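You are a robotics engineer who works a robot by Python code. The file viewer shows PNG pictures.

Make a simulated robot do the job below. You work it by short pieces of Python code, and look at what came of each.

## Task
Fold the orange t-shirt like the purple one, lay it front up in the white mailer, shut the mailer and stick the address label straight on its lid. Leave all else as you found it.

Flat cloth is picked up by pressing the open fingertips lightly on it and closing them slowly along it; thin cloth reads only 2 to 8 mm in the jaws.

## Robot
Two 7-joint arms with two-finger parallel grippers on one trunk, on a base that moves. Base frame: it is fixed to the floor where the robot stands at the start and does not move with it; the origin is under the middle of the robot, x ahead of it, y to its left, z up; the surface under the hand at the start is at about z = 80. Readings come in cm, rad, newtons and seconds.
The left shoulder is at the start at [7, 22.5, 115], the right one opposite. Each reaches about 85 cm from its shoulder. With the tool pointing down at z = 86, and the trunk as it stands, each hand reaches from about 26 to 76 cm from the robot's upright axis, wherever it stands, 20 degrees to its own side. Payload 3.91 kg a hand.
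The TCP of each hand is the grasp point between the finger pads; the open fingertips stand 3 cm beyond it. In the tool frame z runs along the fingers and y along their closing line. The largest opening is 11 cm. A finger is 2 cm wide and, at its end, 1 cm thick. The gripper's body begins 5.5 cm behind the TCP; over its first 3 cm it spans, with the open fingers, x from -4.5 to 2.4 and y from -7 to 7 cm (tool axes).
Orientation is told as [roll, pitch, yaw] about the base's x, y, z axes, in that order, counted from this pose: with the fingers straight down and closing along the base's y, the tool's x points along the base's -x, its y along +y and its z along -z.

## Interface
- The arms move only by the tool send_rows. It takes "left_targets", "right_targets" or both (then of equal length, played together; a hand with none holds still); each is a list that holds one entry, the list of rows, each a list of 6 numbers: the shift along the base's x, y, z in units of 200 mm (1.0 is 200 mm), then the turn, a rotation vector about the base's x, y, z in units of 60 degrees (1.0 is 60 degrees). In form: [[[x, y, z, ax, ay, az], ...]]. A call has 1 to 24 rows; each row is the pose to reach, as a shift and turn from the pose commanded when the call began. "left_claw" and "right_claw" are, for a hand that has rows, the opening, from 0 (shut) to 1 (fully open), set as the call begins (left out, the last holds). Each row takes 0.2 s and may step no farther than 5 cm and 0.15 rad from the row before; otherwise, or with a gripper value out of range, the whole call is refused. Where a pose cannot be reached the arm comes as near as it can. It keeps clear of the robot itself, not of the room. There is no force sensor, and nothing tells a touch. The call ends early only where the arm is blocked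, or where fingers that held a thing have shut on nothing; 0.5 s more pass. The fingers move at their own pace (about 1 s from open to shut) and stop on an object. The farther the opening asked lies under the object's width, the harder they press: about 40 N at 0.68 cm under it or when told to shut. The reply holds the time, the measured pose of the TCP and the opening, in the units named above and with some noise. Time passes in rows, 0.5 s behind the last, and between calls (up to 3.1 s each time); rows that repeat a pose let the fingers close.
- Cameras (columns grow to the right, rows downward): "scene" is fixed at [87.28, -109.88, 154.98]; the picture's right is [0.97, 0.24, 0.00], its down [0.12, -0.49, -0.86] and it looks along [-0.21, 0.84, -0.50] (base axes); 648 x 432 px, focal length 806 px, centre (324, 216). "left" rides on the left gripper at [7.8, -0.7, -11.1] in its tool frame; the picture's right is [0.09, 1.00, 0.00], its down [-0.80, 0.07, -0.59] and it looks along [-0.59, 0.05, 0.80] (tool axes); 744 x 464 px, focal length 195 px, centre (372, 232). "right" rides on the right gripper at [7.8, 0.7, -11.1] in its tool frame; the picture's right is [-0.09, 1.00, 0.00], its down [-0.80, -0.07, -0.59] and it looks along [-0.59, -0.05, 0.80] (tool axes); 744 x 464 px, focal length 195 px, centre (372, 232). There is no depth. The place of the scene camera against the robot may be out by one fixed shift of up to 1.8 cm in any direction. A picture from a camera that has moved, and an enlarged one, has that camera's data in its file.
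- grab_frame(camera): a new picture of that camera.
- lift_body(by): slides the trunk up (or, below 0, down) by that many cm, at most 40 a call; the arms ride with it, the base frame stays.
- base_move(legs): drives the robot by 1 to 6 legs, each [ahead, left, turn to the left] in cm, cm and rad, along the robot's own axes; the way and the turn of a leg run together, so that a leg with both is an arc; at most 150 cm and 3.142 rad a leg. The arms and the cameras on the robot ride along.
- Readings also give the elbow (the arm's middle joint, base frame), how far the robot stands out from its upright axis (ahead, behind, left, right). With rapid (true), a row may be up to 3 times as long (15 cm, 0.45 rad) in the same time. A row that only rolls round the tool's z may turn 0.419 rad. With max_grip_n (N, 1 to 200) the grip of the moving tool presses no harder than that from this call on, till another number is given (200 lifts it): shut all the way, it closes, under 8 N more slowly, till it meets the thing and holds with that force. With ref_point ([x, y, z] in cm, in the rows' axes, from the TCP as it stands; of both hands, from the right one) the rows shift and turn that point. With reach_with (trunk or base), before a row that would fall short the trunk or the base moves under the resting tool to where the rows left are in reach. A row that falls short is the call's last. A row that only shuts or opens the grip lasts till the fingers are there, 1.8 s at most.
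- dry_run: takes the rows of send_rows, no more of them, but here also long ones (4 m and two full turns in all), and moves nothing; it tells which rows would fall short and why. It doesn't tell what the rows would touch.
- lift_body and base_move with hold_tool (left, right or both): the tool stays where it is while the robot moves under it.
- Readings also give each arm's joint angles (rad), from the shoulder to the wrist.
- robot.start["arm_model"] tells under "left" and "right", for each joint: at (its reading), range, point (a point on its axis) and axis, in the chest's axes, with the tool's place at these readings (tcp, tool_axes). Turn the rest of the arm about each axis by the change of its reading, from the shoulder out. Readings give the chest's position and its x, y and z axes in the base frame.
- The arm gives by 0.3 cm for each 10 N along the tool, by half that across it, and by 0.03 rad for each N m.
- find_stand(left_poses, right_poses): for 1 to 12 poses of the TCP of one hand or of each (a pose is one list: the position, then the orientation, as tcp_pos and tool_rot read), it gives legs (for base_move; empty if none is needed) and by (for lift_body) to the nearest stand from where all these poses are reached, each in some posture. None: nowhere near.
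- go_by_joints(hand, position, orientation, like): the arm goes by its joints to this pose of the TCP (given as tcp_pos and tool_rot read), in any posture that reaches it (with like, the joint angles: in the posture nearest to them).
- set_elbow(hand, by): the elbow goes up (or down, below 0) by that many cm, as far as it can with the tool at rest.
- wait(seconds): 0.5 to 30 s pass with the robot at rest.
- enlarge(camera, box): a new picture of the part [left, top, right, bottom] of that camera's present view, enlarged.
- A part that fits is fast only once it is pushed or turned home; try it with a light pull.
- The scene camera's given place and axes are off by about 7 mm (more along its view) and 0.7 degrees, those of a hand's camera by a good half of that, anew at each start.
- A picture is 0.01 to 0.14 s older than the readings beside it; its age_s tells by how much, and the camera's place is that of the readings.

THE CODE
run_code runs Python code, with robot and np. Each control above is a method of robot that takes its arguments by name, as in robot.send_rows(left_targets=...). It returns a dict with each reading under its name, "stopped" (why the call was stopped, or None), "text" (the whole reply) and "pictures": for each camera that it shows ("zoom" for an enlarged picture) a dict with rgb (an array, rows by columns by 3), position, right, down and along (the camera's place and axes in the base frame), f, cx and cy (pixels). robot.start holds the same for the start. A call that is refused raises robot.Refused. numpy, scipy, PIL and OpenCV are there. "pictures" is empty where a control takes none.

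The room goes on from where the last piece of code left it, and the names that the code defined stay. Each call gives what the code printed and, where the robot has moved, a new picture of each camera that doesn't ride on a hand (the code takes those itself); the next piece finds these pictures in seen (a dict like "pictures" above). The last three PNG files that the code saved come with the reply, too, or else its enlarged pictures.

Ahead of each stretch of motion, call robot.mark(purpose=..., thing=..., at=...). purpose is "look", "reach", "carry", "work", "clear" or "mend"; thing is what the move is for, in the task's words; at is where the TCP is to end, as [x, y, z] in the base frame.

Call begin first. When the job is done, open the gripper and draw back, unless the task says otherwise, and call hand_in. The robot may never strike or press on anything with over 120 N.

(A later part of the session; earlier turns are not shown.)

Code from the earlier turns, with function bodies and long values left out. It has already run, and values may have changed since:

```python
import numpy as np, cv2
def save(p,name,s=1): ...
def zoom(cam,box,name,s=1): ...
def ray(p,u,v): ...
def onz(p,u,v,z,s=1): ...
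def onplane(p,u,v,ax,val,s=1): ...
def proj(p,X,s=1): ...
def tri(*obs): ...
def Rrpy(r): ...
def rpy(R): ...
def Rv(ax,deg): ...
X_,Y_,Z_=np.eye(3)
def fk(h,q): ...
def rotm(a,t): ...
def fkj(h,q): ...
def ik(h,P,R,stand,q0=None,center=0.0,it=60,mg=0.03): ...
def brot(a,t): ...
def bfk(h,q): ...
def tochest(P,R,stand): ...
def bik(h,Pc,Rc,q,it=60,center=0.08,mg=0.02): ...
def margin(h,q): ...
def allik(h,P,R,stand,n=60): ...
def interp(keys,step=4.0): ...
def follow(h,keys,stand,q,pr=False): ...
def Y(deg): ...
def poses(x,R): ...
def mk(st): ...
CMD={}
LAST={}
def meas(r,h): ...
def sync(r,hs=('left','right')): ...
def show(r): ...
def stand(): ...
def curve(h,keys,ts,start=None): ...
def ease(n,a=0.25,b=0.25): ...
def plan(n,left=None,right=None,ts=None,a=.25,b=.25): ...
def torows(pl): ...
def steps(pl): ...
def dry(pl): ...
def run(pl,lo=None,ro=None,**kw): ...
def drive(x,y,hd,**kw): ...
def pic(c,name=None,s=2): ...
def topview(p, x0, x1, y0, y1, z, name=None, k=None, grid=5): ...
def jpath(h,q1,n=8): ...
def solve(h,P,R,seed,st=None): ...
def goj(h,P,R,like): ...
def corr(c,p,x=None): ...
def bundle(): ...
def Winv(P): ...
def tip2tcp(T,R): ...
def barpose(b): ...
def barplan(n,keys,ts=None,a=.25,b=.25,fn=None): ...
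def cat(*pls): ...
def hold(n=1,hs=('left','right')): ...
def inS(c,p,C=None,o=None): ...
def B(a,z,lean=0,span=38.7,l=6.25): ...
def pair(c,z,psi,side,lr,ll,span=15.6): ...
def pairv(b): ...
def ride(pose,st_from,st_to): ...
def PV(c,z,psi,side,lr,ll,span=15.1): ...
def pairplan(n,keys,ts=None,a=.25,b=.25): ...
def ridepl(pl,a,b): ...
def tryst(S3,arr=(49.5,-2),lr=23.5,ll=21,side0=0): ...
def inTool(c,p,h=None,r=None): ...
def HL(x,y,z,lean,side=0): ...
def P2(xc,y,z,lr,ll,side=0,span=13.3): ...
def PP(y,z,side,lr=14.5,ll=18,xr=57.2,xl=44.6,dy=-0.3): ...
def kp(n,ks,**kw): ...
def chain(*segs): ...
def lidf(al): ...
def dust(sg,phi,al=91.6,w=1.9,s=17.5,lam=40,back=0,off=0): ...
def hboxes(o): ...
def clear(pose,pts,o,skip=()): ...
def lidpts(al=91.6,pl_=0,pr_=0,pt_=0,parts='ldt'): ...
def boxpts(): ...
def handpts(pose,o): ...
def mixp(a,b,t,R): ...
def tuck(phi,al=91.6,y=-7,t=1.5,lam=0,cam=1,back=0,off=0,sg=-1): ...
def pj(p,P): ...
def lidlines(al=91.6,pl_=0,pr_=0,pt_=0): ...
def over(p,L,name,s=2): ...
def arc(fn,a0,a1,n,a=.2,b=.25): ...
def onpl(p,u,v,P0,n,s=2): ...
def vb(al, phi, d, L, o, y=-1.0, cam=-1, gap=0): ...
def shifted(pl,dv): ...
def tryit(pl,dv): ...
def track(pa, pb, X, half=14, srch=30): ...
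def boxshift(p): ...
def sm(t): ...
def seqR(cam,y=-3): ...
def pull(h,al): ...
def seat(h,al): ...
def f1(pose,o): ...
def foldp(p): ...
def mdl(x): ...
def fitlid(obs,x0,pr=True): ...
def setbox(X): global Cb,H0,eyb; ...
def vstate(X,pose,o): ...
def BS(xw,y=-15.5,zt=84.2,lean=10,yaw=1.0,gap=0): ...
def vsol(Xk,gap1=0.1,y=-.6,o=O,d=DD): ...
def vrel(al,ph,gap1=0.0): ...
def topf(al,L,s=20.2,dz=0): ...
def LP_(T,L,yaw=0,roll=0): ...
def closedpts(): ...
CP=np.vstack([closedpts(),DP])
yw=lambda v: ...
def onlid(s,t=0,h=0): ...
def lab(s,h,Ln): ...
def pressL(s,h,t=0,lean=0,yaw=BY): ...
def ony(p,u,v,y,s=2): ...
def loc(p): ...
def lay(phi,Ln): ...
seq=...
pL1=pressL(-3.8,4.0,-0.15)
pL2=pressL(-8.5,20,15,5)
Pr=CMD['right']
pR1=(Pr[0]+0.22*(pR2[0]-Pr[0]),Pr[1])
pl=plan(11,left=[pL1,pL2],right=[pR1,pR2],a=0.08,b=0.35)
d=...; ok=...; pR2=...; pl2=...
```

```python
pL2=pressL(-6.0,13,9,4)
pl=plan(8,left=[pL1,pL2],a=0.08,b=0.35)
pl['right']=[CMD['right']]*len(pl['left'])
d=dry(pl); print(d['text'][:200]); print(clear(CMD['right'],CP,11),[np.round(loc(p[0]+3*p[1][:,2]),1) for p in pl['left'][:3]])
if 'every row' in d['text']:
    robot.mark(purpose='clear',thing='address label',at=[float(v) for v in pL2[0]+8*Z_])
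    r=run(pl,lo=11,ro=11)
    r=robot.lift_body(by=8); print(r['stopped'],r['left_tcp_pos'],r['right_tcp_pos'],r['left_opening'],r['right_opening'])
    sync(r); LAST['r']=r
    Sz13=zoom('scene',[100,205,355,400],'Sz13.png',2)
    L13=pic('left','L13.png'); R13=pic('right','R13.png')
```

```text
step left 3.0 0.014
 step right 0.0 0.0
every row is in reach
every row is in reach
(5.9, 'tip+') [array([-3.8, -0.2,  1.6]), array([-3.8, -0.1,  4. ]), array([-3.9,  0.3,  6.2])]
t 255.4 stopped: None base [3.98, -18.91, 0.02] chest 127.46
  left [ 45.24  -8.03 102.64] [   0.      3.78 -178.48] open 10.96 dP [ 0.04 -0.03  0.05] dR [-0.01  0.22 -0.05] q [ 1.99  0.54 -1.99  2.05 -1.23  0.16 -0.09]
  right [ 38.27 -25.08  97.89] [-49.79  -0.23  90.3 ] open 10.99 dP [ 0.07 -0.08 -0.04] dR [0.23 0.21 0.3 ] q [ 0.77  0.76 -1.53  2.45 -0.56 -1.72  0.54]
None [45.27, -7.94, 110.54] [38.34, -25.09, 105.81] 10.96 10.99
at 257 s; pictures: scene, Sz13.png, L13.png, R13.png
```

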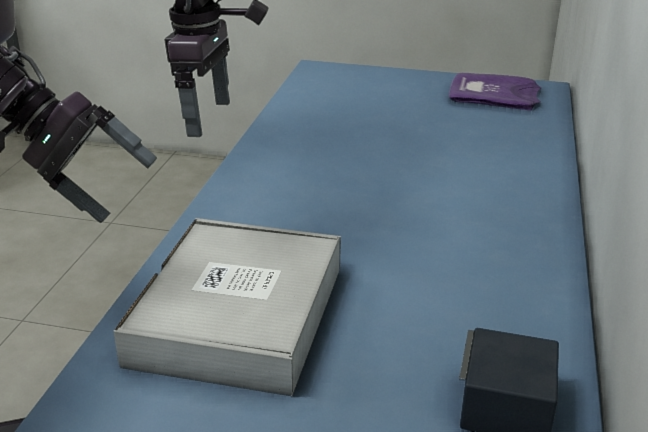

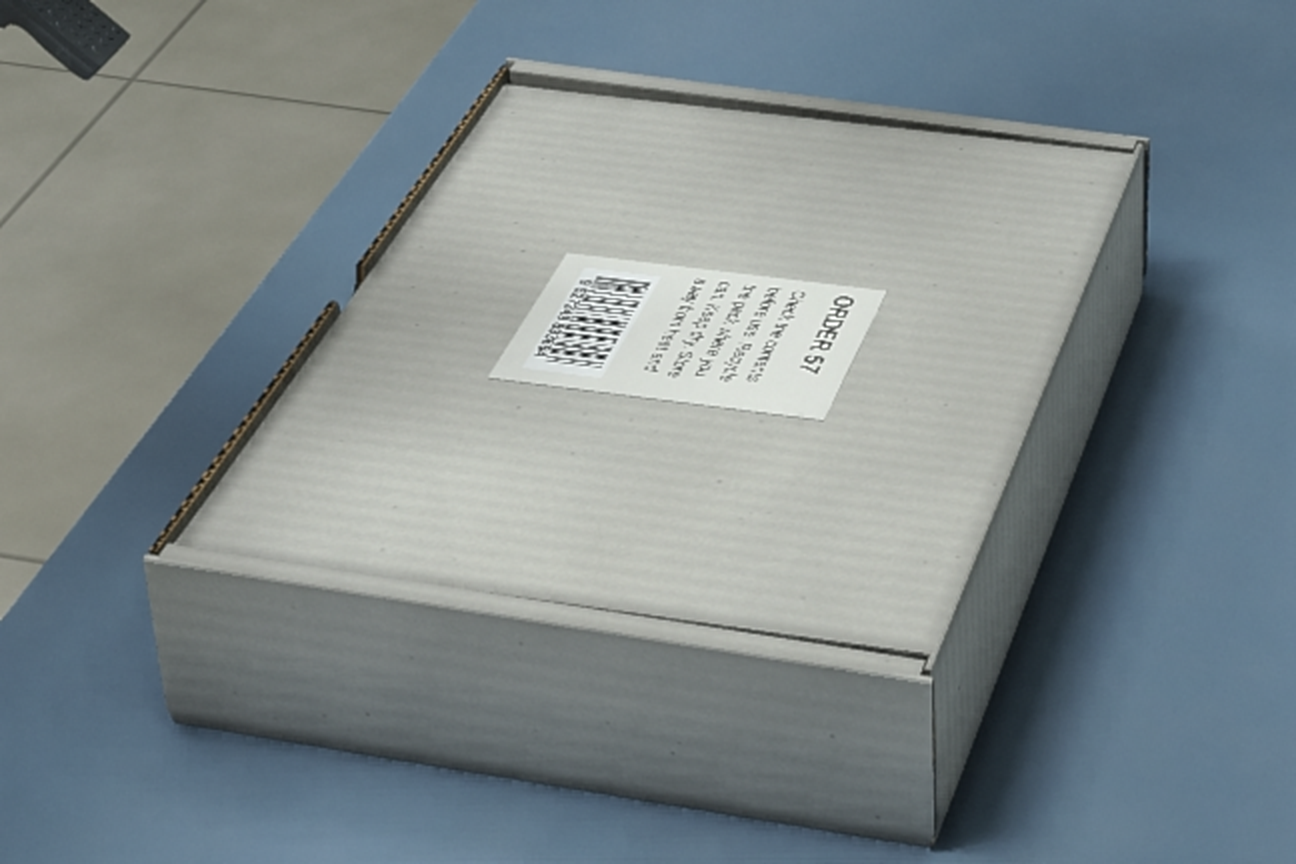

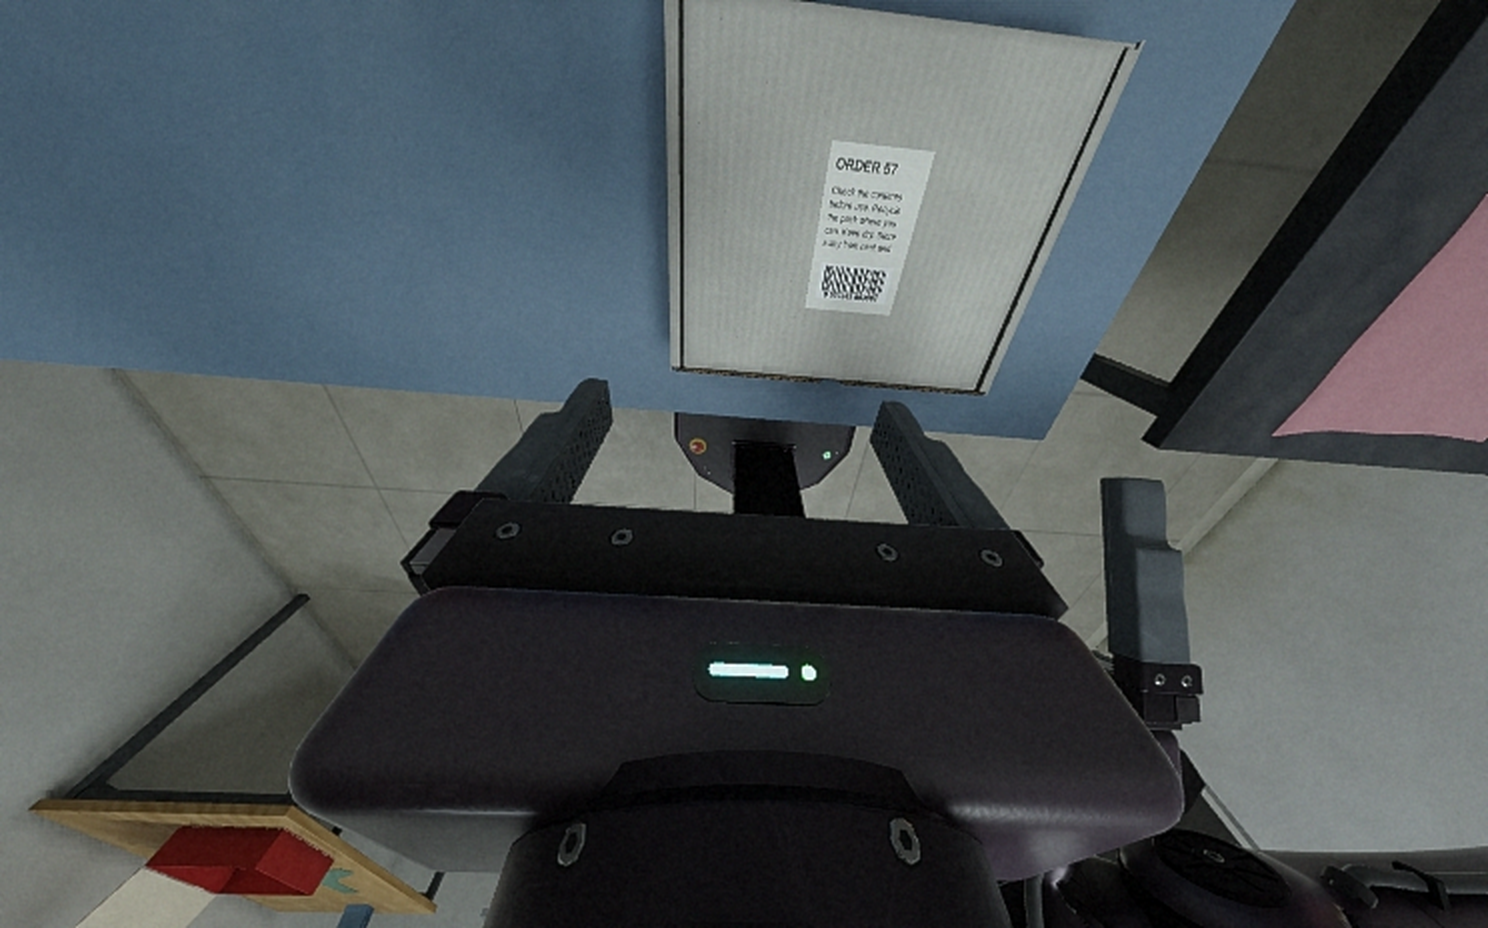

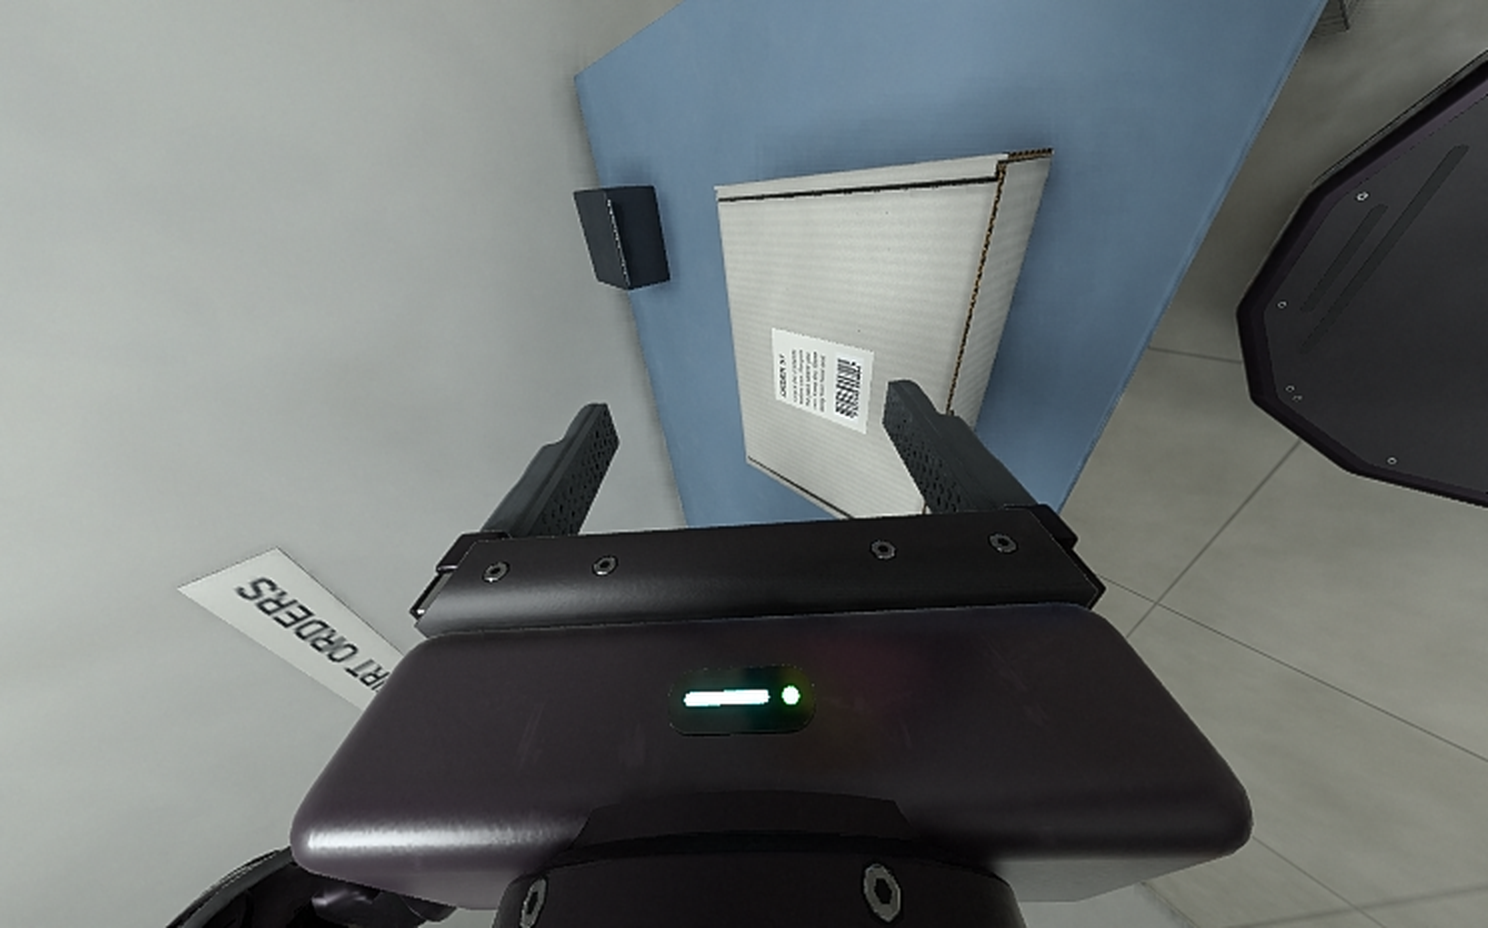

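```python
Sc=corr('scene',Sz13); Lc=corr('left',L13); Rc=corr('right',R13)
cs={'nR':((488,378),(890,315),(874,351)),'nL':((567,254),(806,307),(866,433)),'fL':((886,291),(831,141),(775,398)),'fR':((823,420),(935,151),(772,328))}
Q={}
for k,(a,b,c) in cs.items():
    t=tri((Sc,*a,2),(Lc,*b,2),(Rc,*c,2)); Q[k]=t[0]; print(k,loc(t[0]),t[1])
print('label yaw',yw(Q['fR']-Q['nR']),yw(Q['fL']-Q['nL']),yw(Q['fL']-Q['fR'])-90,yw(Q['nL']-Q['nR'])-90)
a=onz(Sc,173,722,80,2); b=onz(Sc,934,847,80,2); print('box bottom edge',a,b,yw(b-a))
print('lid front-left corner',tri((Sc,506,84,2),(Lc,684,366,2)),'rim',tri((Sc,510,60,2),(Lc,671,368,2)))
from PIL import Image
s0=robot.start['pictures']['scene']['rgb']; s1=robot.grab_frame(camera='scene')['pictures']['scene']['rgb']
Image.fromarray(np.concatenate([s0,s1],1).astype(np.uint8)).resize((1944,648)).save('cmp.png')
topview(Lc,35,70,-36,2,86.4,'tv.png')
```

```text
nR [-5.69 -3.99 -0.07] [0.09, 0.17, 0.1]
nL [-5.64  3.51 -0.08] [0.07, 0.16, 0.12]
fL [5.67 3.56 0.11] [0.08, 0.24, 0.19]
fR [ 5.63 -3.98  0.08] [0.07, 0.12, 0.08]
label yaw 1.6192374538741878 1.8247350914505085 1.293310514583382 1.1472921529889106
box bottom edge [ 39.76 -32.27  80.  ] [ 64.24 -31.66  80.  ] 1.4359209404074786
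lid front-left corner (array([39.4 , -2.93, 86.3 ]), [0.1, 0.1]) rim (array([39.16, -1.76, 86.63]), [0.06, 0.06])
at 257 s; pictures: cmp.png, tv.png
```

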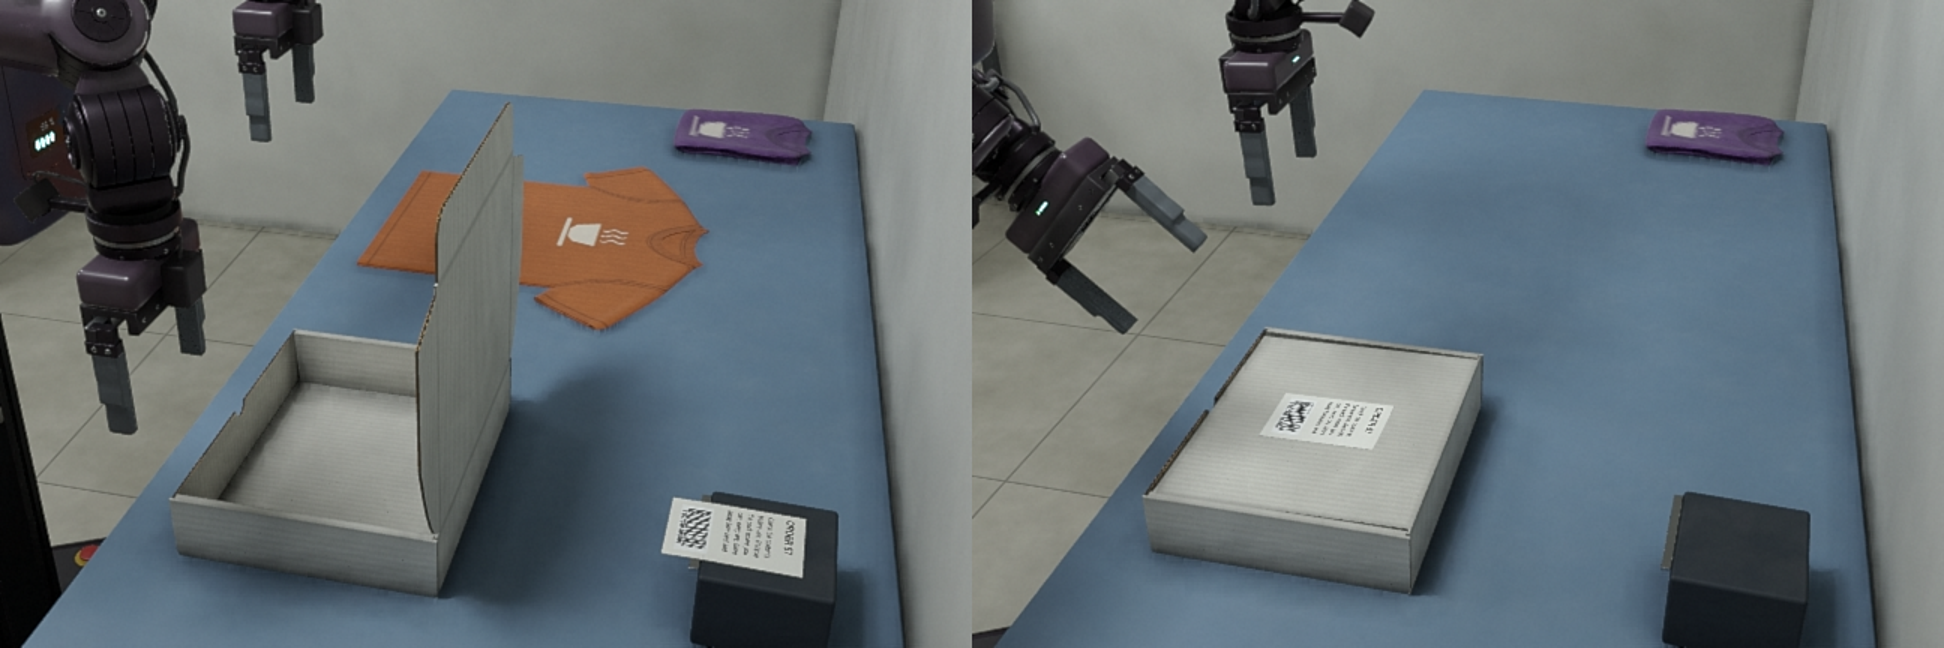

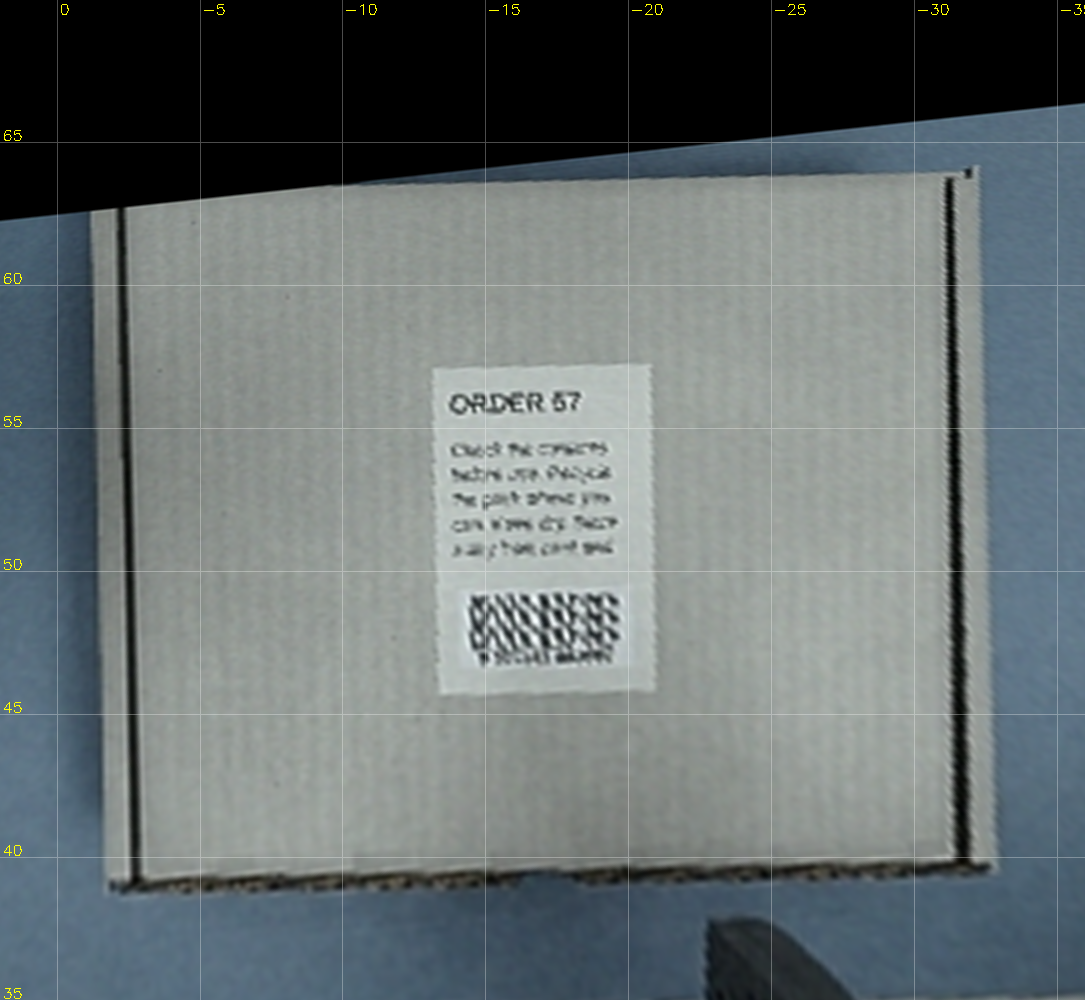

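Request:
hand_in()

```text
Handed in.
```

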